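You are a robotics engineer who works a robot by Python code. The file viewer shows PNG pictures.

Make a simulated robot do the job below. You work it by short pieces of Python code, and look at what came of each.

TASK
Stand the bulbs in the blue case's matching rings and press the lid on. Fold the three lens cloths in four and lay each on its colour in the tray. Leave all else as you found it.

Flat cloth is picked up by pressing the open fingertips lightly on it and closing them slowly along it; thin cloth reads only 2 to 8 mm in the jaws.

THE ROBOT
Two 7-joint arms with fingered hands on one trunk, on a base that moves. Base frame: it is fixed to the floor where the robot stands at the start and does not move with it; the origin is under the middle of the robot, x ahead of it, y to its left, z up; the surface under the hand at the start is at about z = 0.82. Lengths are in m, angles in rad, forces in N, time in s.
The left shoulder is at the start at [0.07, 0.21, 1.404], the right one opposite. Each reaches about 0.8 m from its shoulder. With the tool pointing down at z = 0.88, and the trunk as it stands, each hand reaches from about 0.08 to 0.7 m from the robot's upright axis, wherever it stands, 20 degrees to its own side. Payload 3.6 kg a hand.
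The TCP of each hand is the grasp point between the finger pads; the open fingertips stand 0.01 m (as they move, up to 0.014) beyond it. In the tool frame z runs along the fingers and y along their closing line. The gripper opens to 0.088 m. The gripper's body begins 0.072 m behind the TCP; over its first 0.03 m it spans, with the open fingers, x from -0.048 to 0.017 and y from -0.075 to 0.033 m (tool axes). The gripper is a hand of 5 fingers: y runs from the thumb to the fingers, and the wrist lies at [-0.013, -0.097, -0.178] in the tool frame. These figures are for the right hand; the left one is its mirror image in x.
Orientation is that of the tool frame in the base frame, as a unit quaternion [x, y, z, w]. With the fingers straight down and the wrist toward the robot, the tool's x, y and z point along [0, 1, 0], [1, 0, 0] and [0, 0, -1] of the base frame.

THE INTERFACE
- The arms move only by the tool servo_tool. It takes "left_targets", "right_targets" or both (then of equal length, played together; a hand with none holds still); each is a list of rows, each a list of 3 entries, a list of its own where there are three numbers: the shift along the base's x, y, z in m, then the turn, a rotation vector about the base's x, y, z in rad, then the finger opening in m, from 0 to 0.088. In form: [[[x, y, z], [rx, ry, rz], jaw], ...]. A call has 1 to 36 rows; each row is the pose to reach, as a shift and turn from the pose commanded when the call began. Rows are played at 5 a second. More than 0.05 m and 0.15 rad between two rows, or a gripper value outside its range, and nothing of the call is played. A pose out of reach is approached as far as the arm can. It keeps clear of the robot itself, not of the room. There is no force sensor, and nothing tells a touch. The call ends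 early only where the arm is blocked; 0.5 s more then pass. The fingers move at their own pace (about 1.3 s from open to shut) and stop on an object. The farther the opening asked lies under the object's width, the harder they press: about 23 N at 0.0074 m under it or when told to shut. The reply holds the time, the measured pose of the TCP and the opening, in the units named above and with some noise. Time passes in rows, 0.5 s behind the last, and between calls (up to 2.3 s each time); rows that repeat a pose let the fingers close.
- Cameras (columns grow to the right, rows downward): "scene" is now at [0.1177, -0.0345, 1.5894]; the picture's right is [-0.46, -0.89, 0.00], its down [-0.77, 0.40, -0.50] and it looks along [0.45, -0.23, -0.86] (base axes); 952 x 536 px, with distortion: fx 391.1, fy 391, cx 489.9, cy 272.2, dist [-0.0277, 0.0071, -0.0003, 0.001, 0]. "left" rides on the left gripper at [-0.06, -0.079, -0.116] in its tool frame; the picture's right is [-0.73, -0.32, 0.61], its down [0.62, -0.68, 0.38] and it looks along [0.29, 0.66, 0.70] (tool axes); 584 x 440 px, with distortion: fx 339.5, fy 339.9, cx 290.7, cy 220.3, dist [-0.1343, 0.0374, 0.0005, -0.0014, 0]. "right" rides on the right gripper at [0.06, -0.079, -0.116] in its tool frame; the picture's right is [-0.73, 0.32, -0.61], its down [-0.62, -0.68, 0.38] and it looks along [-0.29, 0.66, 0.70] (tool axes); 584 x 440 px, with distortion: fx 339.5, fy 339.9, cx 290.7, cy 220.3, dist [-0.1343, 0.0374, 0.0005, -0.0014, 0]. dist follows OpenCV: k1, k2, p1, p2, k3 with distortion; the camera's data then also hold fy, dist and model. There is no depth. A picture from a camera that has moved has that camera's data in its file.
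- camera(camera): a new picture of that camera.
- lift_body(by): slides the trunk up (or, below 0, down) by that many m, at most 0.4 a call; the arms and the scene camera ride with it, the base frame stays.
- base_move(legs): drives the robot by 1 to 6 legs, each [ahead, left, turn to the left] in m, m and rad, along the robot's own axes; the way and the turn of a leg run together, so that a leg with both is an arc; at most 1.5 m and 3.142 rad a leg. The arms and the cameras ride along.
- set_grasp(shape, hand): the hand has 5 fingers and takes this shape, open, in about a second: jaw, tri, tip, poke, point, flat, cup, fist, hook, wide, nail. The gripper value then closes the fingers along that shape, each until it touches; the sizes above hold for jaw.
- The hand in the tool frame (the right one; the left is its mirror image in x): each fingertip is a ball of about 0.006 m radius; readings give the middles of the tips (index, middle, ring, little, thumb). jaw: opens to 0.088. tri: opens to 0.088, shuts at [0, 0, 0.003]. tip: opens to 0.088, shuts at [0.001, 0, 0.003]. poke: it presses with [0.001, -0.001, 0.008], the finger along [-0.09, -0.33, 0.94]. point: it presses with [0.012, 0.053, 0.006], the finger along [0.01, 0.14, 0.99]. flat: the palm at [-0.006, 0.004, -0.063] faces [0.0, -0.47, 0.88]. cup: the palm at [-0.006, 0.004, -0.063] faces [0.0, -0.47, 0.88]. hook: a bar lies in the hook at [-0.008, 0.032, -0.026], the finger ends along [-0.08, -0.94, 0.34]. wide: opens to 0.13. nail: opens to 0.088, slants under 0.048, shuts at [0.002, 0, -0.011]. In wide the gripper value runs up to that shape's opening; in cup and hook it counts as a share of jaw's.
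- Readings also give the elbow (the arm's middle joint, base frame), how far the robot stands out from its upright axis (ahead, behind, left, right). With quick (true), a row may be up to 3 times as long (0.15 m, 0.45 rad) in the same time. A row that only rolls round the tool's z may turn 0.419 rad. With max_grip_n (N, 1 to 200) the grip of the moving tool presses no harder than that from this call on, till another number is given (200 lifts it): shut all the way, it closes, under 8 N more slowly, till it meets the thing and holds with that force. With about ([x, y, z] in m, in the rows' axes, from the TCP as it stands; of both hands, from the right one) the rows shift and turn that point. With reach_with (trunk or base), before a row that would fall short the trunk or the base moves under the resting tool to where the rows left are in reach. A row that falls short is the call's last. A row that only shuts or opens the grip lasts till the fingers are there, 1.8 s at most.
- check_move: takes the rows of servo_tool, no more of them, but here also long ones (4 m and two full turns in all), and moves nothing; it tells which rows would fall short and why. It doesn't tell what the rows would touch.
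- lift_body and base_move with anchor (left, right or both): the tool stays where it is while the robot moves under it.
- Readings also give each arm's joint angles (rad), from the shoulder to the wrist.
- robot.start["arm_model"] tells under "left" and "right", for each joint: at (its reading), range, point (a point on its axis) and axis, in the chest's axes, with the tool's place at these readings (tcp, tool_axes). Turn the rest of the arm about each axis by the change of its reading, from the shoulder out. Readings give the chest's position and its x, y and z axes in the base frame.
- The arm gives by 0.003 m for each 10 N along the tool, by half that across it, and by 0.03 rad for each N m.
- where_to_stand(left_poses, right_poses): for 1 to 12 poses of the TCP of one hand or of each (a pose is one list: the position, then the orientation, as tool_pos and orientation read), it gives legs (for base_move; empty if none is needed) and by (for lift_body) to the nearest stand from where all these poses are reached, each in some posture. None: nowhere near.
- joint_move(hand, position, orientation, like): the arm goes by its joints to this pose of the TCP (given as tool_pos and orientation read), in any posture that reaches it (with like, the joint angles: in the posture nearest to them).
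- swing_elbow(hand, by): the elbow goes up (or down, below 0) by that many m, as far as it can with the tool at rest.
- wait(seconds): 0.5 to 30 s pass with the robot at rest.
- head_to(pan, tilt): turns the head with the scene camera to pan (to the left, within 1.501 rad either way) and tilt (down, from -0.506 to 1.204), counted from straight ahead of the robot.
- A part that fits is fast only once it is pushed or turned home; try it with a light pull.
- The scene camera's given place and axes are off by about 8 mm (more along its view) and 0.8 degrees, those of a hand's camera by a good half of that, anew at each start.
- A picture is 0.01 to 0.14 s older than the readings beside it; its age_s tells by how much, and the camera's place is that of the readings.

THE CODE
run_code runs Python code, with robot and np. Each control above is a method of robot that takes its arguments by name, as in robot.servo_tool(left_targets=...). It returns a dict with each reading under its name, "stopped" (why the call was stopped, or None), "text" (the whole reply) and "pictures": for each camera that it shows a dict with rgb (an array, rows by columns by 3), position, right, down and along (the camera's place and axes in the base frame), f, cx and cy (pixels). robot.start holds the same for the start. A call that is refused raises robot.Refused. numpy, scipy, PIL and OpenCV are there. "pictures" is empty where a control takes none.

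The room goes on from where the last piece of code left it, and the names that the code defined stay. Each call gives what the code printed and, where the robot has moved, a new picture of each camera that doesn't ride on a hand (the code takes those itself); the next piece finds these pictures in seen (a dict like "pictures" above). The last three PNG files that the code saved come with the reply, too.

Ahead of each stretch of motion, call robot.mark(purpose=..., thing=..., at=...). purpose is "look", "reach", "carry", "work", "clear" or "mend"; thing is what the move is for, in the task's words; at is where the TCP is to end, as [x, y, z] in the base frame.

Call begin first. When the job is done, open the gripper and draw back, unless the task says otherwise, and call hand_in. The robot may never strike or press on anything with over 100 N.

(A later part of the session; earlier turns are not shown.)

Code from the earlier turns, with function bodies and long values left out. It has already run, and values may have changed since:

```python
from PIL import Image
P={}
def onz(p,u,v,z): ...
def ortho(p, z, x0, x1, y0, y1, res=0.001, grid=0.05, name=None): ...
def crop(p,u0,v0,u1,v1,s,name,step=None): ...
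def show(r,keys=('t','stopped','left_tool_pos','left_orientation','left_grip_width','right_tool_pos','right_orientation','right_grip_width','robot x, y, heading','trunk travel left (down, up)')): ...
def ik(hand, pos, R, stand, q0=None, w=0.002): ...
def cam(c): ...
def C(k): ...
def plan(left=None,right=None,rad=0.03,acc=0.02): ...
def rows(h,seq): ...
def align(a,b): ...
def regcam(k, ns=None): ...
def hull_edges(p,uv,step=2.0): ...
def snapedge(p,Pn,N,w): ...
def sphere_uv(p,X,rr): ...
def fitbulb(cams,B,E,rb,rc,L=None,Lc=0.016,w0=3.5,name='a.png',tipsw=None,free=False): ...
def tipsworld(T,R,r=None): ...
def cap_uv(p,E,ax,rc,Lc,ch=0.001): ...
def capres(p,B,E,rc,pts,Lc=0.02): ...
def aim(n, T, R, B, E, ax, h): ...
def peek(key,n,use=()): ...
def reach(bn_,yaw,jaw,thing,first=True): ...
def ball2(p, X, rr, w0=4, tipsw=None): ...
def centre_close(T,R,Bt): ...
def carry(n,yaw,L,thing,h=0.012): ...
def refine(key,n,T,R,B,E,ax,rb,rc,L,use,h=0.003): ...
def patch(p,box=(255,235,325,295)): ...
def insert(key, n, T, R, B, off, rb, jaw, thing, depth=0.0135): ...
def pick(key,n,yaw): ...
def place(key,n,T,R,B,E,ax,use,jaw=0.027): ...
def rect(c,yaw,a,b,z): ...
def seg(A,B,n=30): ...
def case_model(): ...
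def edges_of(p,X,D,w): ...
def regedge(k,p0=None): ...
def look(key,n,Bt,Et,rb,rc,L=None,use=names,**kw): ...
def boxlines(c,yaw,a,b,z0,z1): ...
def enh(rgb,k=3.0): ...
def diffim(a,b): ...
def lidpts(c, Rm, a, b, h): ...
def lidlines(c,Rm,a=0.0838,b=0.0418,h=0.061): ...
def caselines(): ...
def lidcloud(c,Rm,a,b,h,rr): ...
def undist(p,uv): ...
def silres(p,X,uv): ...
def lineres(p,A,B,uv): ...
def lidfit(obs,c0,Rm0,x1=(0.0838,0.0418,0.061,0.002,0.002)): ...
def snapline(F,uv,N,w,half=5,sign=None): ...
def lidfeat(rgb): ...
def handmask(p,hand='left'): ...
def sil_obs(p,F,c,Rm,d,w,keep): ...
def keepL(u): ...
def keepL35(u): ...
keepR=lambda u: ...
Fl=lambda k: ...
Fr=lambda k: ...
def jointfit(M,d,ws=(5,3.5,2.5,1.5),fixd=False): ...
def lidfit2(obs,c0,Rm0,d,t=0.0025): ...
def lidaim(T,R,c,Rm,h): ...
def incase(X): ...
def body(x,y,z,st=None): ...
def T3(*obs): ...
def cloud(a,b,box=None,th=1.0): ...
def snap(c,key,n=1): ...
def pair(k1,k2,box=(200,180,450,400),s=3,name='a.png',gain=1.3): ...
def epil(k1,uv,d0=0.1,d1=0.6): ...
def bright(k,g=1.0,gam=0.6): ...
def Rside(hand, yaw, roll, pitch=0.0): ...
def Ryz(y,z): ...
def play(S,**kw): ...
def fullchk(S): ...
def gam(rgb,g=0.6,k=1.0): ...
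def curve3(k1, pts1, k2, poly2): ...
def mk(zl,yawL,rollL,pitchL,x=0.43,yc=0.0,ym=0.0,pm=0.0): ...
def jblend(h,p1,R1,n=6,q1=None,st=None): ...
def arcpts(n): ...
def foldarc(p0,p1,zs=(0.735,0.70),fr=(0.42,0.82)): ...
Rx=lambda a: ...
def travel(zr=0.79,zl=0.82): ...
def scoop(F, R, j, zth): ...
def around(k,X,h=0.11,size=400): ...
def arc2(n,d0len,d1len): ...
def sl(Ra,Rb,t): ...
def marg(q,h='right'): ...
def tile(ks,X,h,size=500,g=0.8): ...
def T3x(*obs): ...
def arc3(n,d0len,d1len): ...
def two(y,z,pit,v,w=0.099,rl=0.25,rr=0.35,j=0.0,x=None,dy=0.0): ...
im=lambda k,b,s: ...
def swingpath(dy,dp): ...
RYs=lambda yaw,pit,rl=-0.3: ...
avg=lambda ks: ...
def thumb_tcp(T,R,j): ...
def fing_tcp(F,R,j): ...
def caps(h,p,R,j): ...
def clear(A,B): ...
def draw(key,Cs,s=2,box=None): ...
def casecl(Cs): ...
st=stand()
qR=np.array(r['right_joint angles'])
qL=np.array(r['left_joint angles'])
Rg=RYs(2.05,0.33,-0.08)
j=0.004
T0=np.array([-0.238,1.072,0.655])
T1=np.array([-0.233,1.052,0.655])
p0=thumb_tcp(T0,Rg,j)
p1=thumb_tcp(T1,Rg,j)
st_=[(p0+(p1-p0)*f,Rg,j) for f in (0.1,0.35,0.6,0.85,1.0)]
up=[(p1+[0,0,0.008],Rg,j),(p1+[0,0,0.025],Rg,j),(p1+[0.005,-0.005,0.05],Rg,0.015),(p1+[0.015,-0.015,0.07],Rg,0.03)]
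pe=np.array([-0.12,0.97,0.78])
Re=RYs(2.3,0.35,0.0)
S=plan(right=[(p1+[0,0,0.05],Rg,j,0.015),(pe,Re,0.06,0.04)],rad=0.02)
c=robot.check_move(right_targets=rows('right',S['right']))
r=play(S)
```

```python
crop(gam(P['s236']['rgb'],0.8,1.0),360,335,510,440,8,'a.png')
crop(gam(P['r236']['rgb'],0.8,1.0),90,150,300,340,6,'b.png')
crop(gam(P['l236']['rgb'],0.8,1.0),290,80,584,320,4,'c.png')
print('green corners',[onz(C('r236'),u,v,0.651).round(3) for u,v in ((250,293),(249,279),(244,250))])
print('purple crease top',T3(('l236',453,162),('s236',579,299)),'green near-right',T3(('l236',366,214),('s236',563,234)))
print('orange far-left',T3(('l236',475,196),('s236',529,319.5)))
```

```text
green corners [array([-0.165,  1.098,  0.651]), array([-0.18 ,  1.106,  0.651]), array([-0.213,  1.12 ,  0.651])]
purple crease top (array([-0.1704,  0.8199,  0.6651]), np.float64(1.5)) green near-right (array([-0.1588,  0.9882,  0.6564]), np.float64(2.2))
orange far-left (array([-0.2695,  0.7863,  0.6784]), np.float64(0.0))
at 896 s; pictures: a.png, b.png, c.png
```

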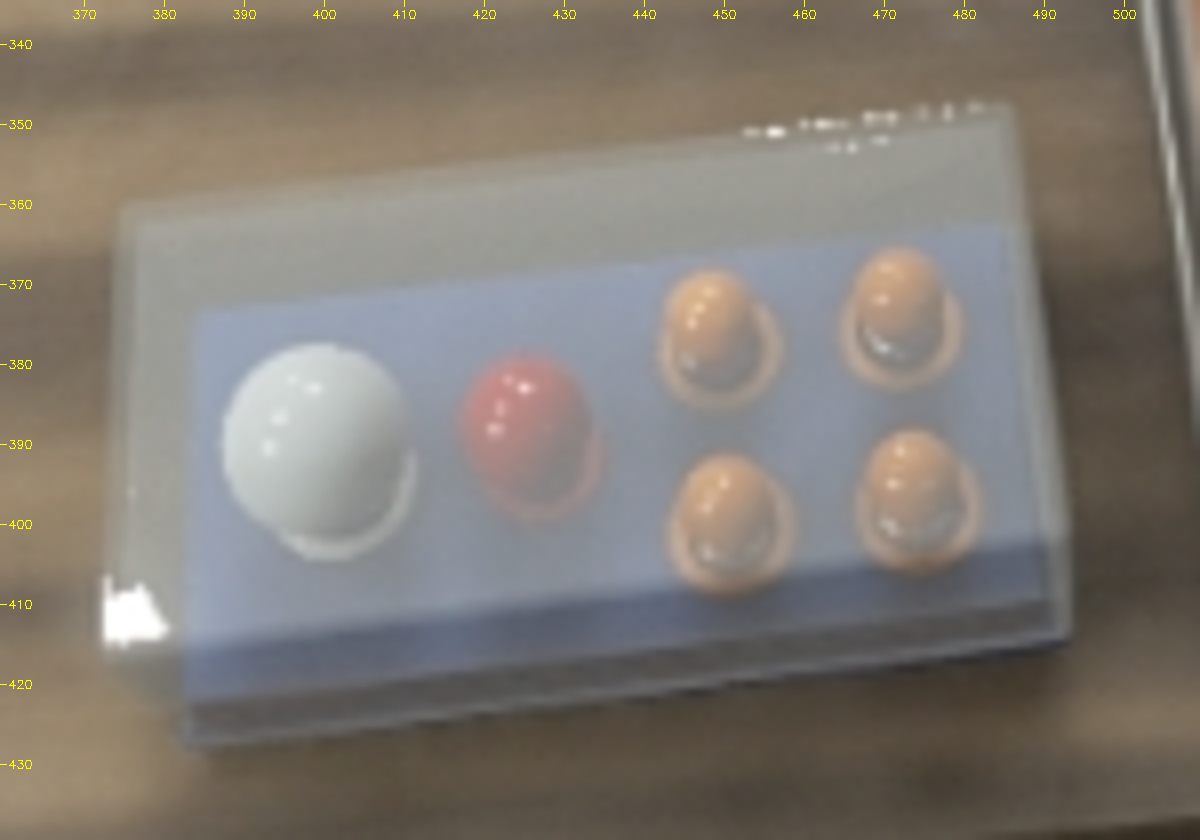

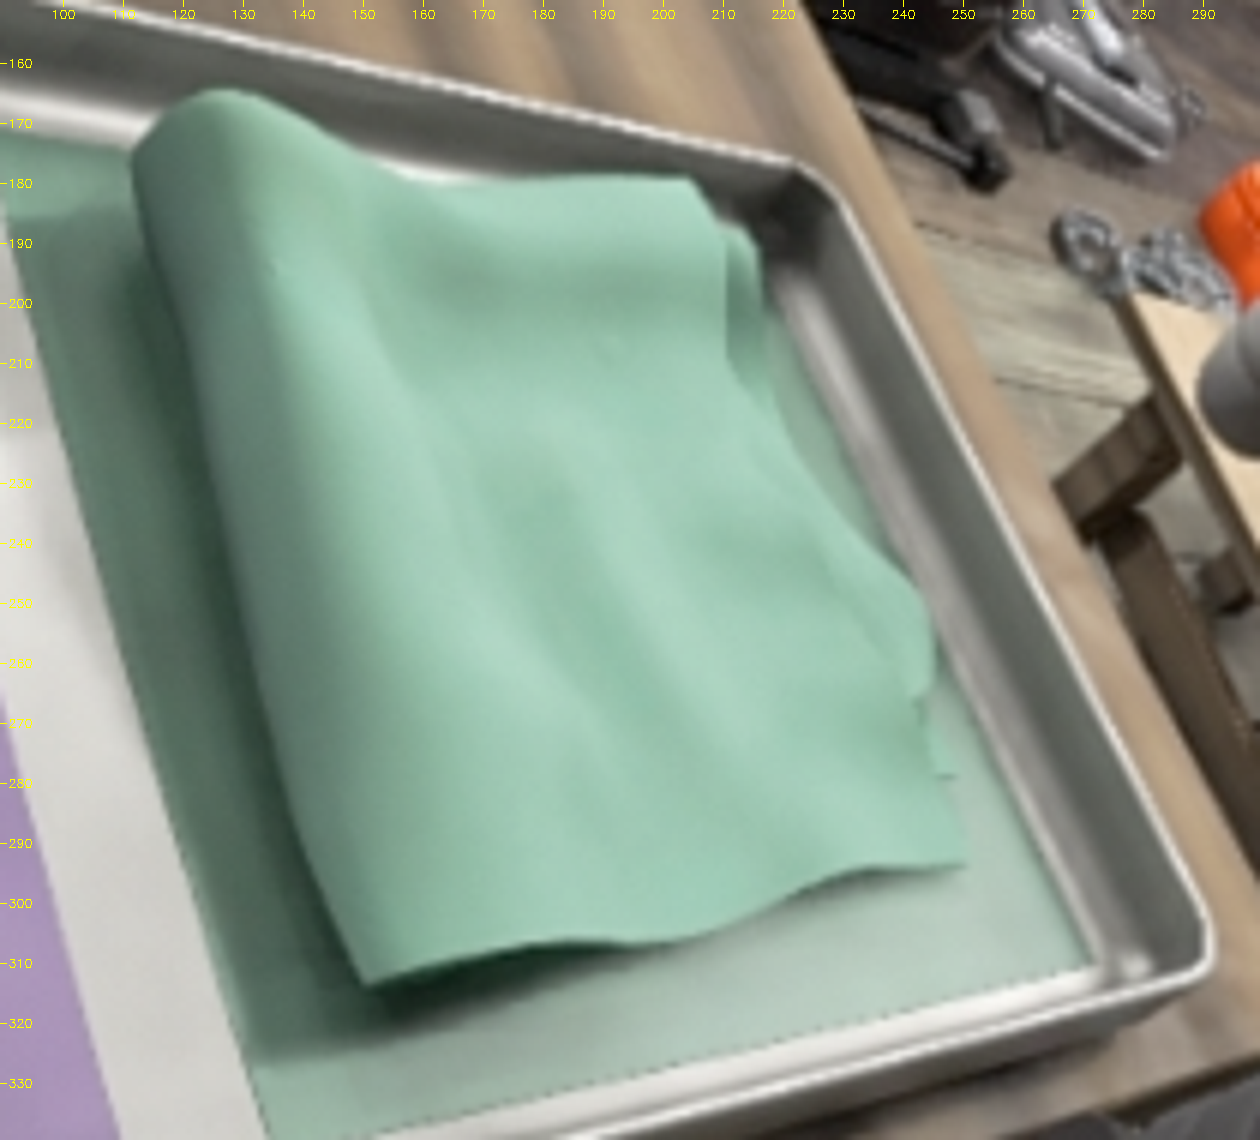

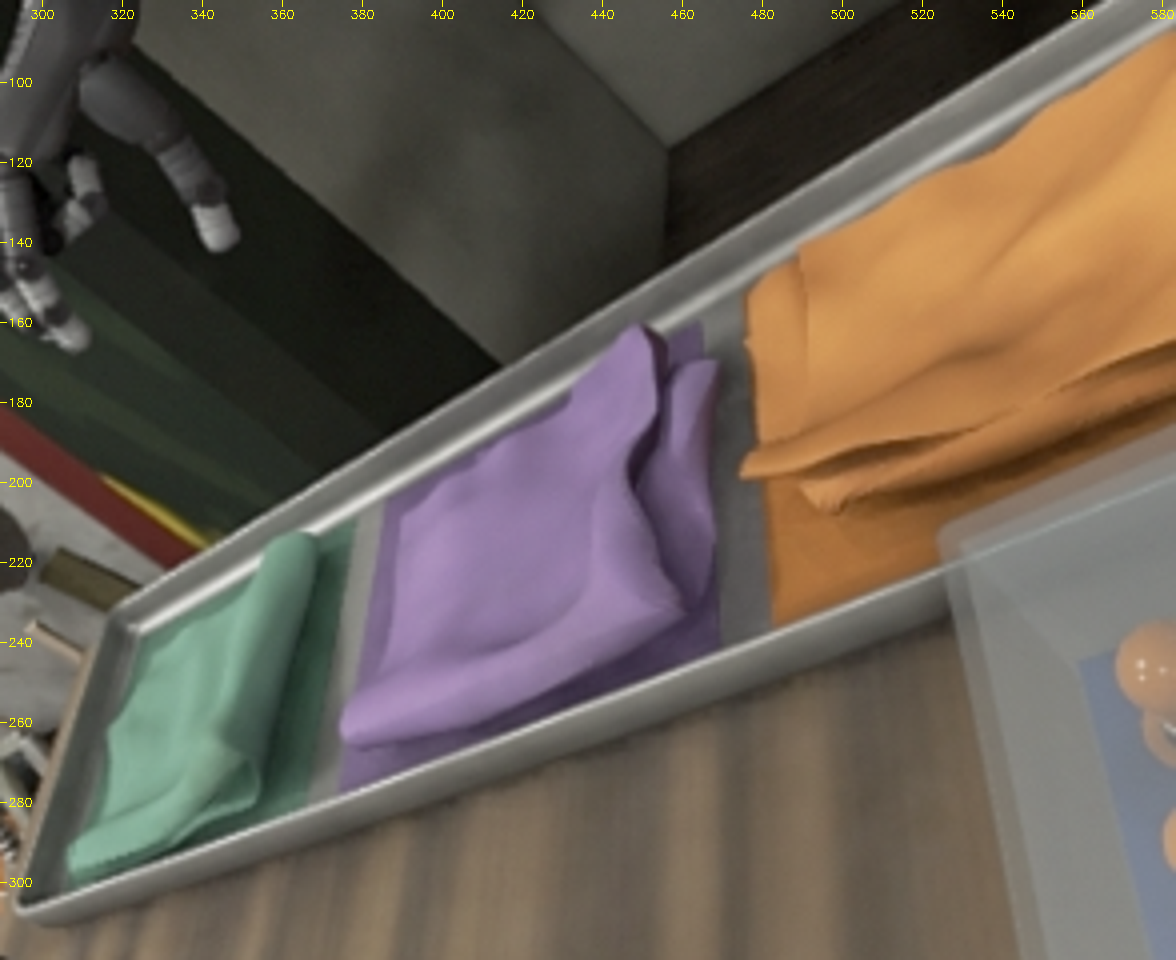

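```python
def avg(c,n=6): return np.mean([cam(c)['rgb'].astype(float) for _ in range(n)],0)
ar=avg('right');as_=avg('scene');al=avg('left')
def st_(a,box):
    x=a[box[1]:box[3],box[0]:box[2]];lo,hi=np.percentile(x,2),np.percentile(x,99);b=a.copy();return np.clip((b-lo)/(hi-lo)*255,0,255).astype(np.uint8)
crop(st_(ar,(205,215,260,305)),195,205,275,305,11,'a.png')
crop(st_(as_,(495,190,555,215)),485,180,565,235,14,'b.png')
crop(st_(al,(300,230,350,300)),295,215,365,305,12,'c.png')
```

```text
at 896 s; pictures: a.png, b.png, c.png
```

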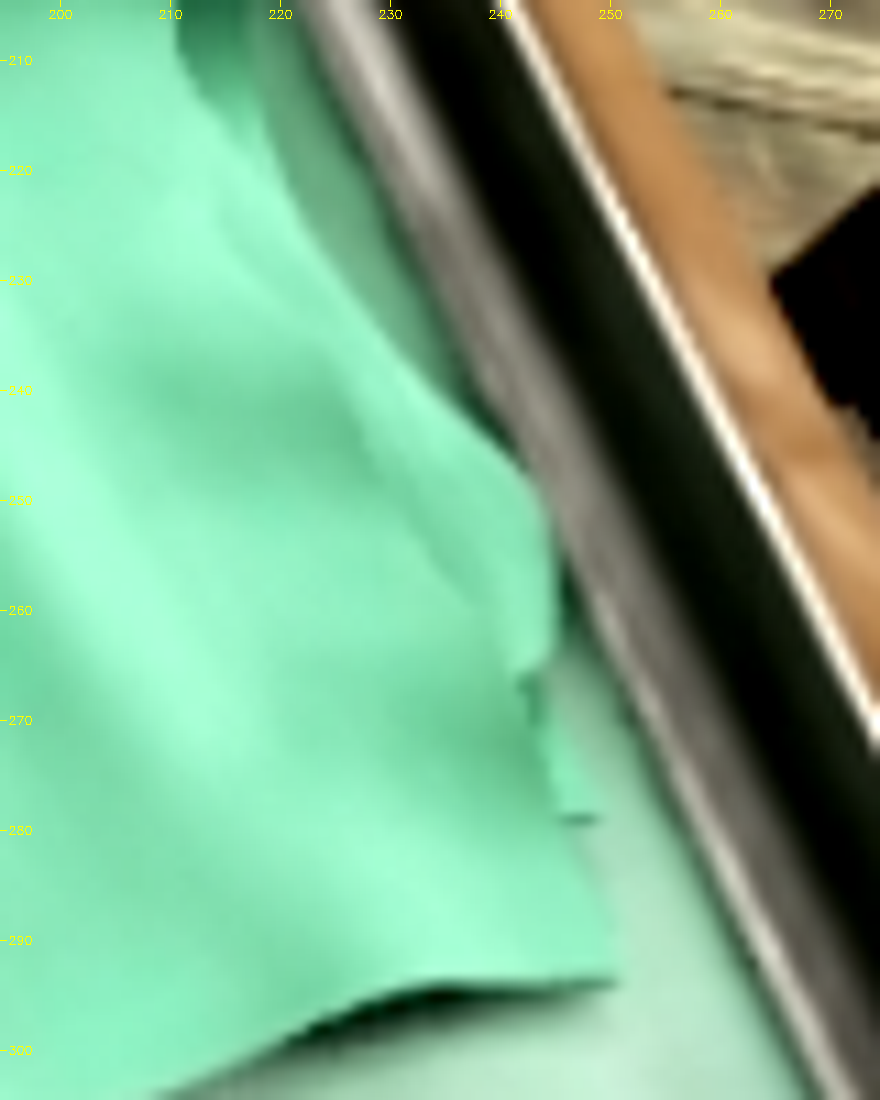

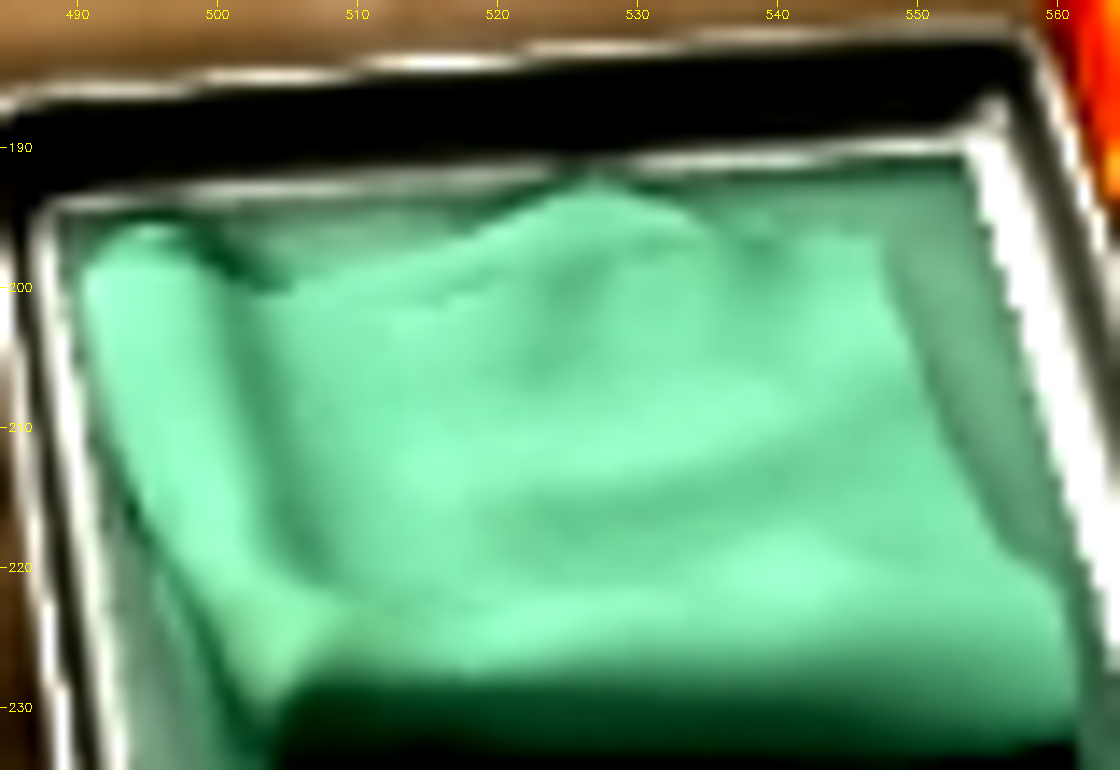

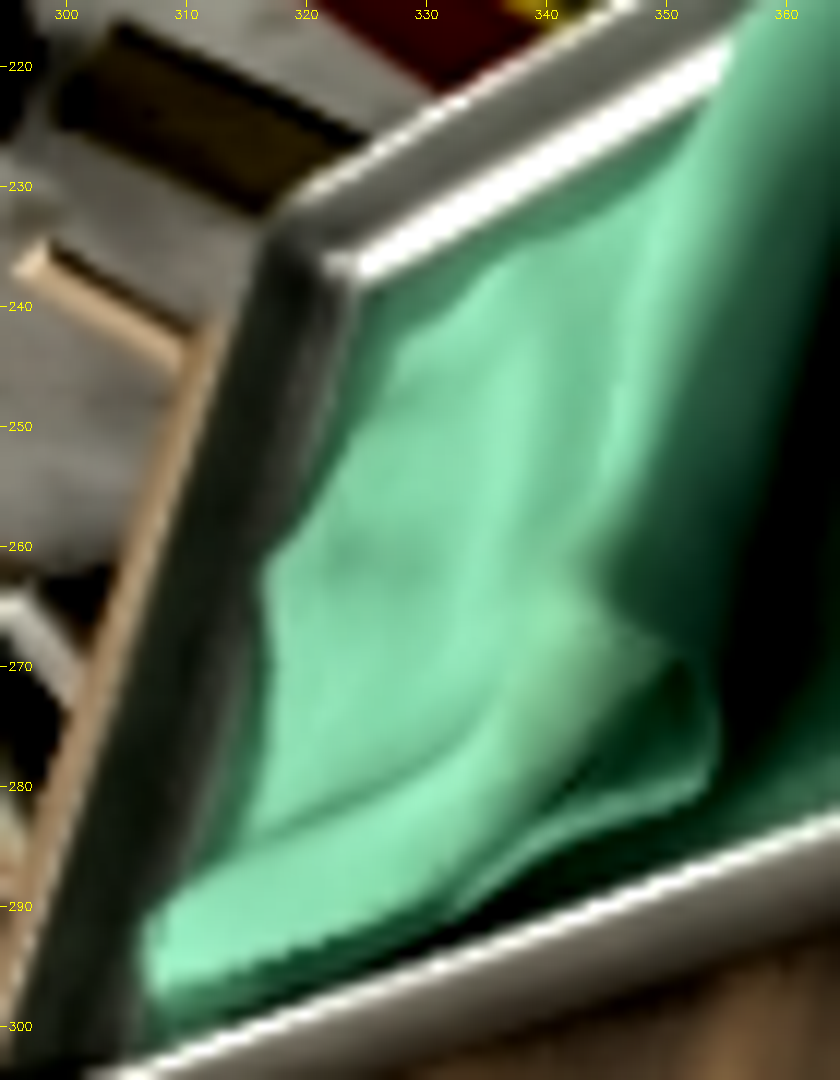

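```python
pe=np.array([-0.12,0.78,0.9]);pl=np.array([-0.56,0.72,0.9])
S=plan(left=[(pl,Rside('left',0.9,-0.1,0.45),0.088,0.04)],right=[(pe,RYs(2.1,0.4,0.0),0.088,0.04)])
c=robot.check_move(left_targets=rows('left',S['left']),right_targets=rows('right',S['right']));print(len(S['left']),c['text'][:100])
if c['text'].startswith('every'):
    robot.mark(purpose='clear',thing='lens cloths in the tray',at=pe.tolist())
    r=play(S);show(r)
    snap('scene','s237');crop(gam(P['s237']['rgb'],0.85,1.0),350,165,650,440,4,'a.png')
```

```text
8 left hand would fall short: row 3, 4, 5, 6, 7, 8 (row 3: joint 3, 5 at its end (1 is at the shoulder
at 896 s; pictures: scene
```

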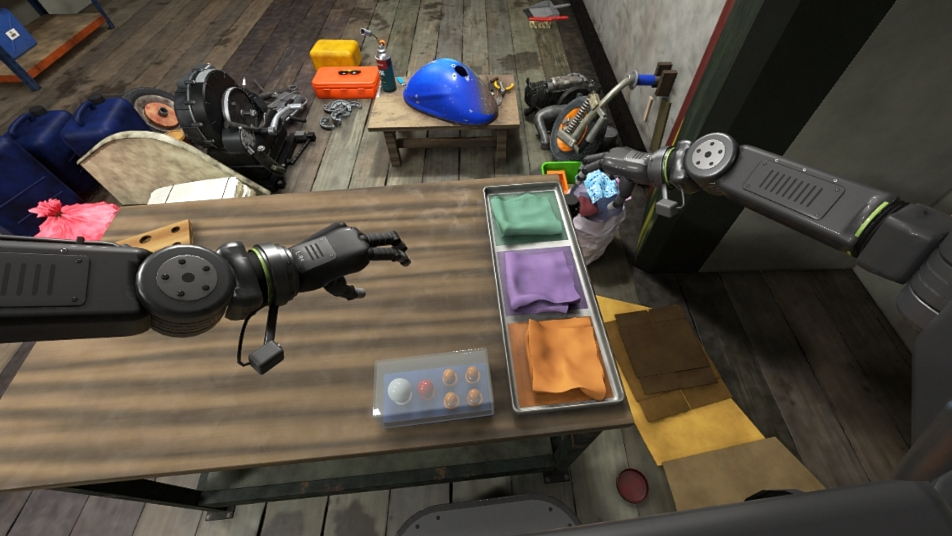

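```python
pe=np.array([-0.15,0.85,0.89])
S=plan(right=[(pe,RYs(2.2,0.4,0.0),0.088,0.04)])
c=robot.check_move(right_targets=rows('right',S['right']));print(len(S['right']),c['text'][:100])
if c['text'].startswith('every'):
    robot.mark(purpose='clear',thing='lens cloths in the tray',at=pe.tolist())
    r=play(S);show(r)
    snap('scene','s237');crop(gam(P['s237']['rgb'],0.85,1.0),350,165,650,440,4,'a.png')
```

```text
6 every row is in reach
right fingertips at the last pose, as now bent (base frame): [[-0.176, 0.874, 
{'t': 897.5, 'stopped': None, 'left_tool_pos': [-0.4788, 0.7785, 0.8591], 'left_orientation': [0.51, 0.828, 0.229, 0.052], 'left_grip_width': 0.0593, 'right_tool_pos': [-0.1485, 0.852, 0.8901], 'right_orientation': [-0.3, 0.933, 0.19, -0.061], 'right_grip_width': 0.088, 'robot x, y, heading': [-0.391, 0.3481, 1.552], 'trunk travel left (down, up)': [-0.608, 0.332]}
at 897 s; pictures: scene, a.png
```

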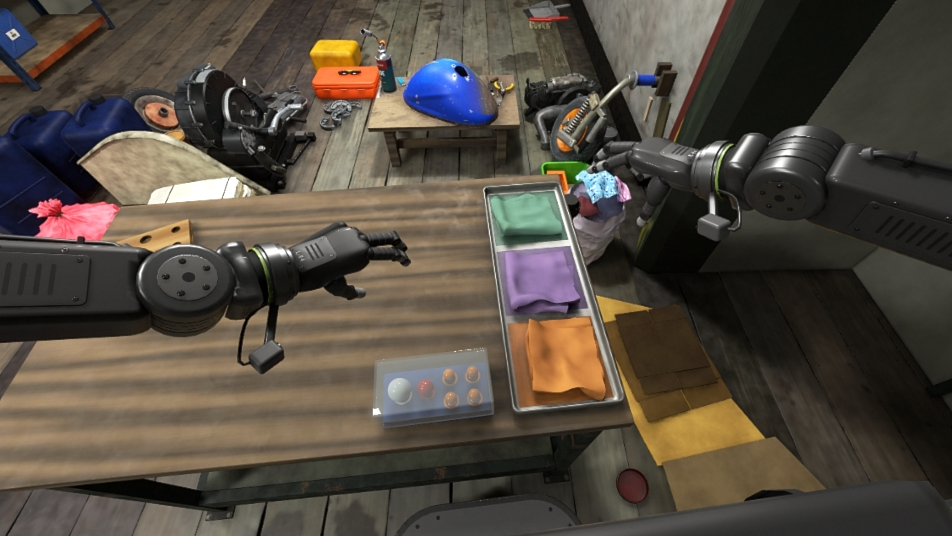

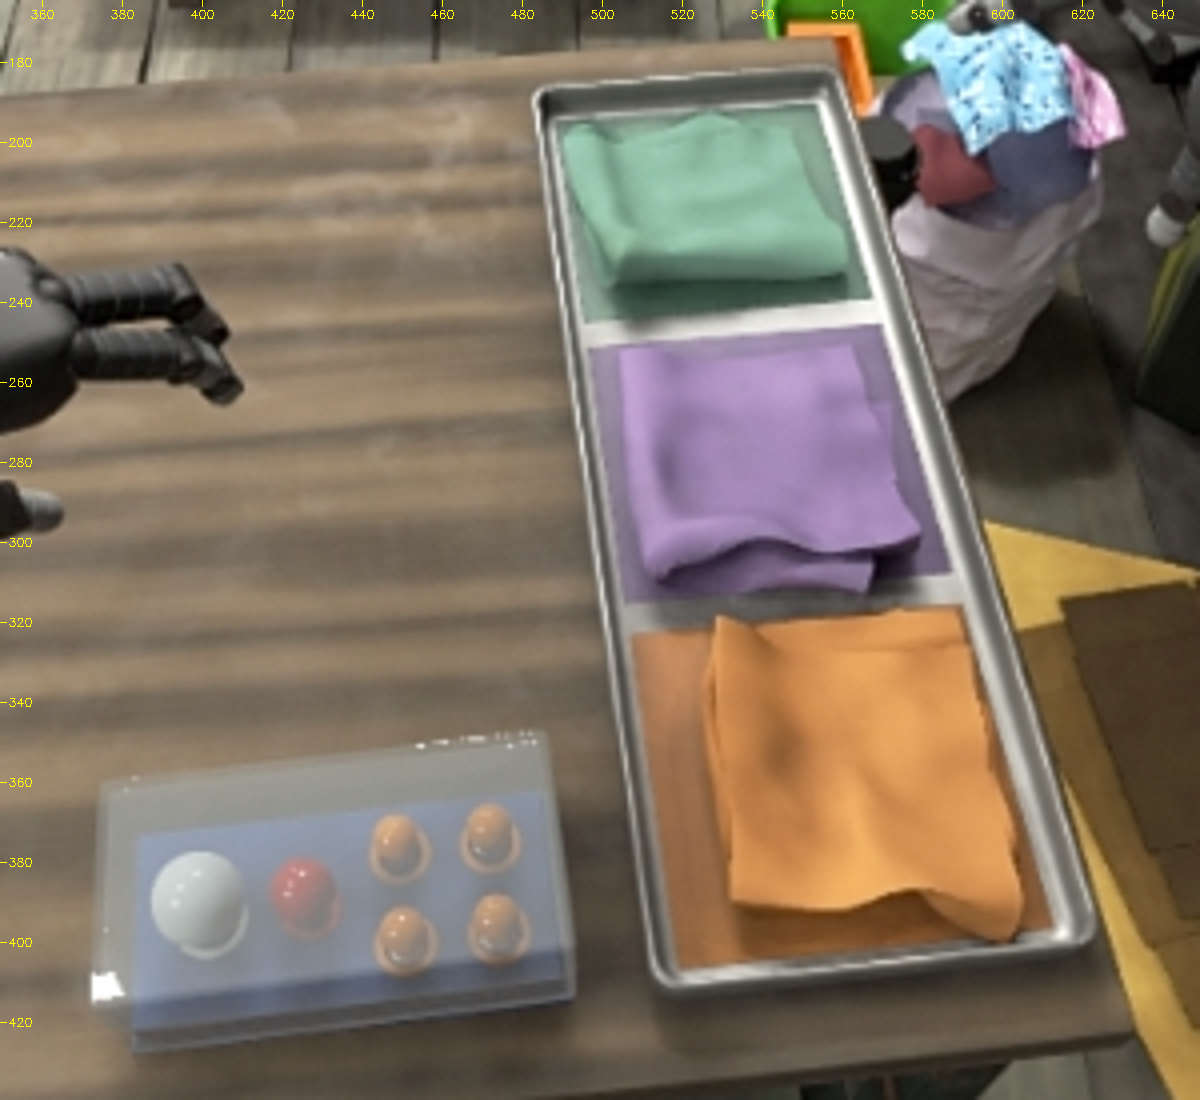

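Request:
hand_in()

```text
Handed in.
```

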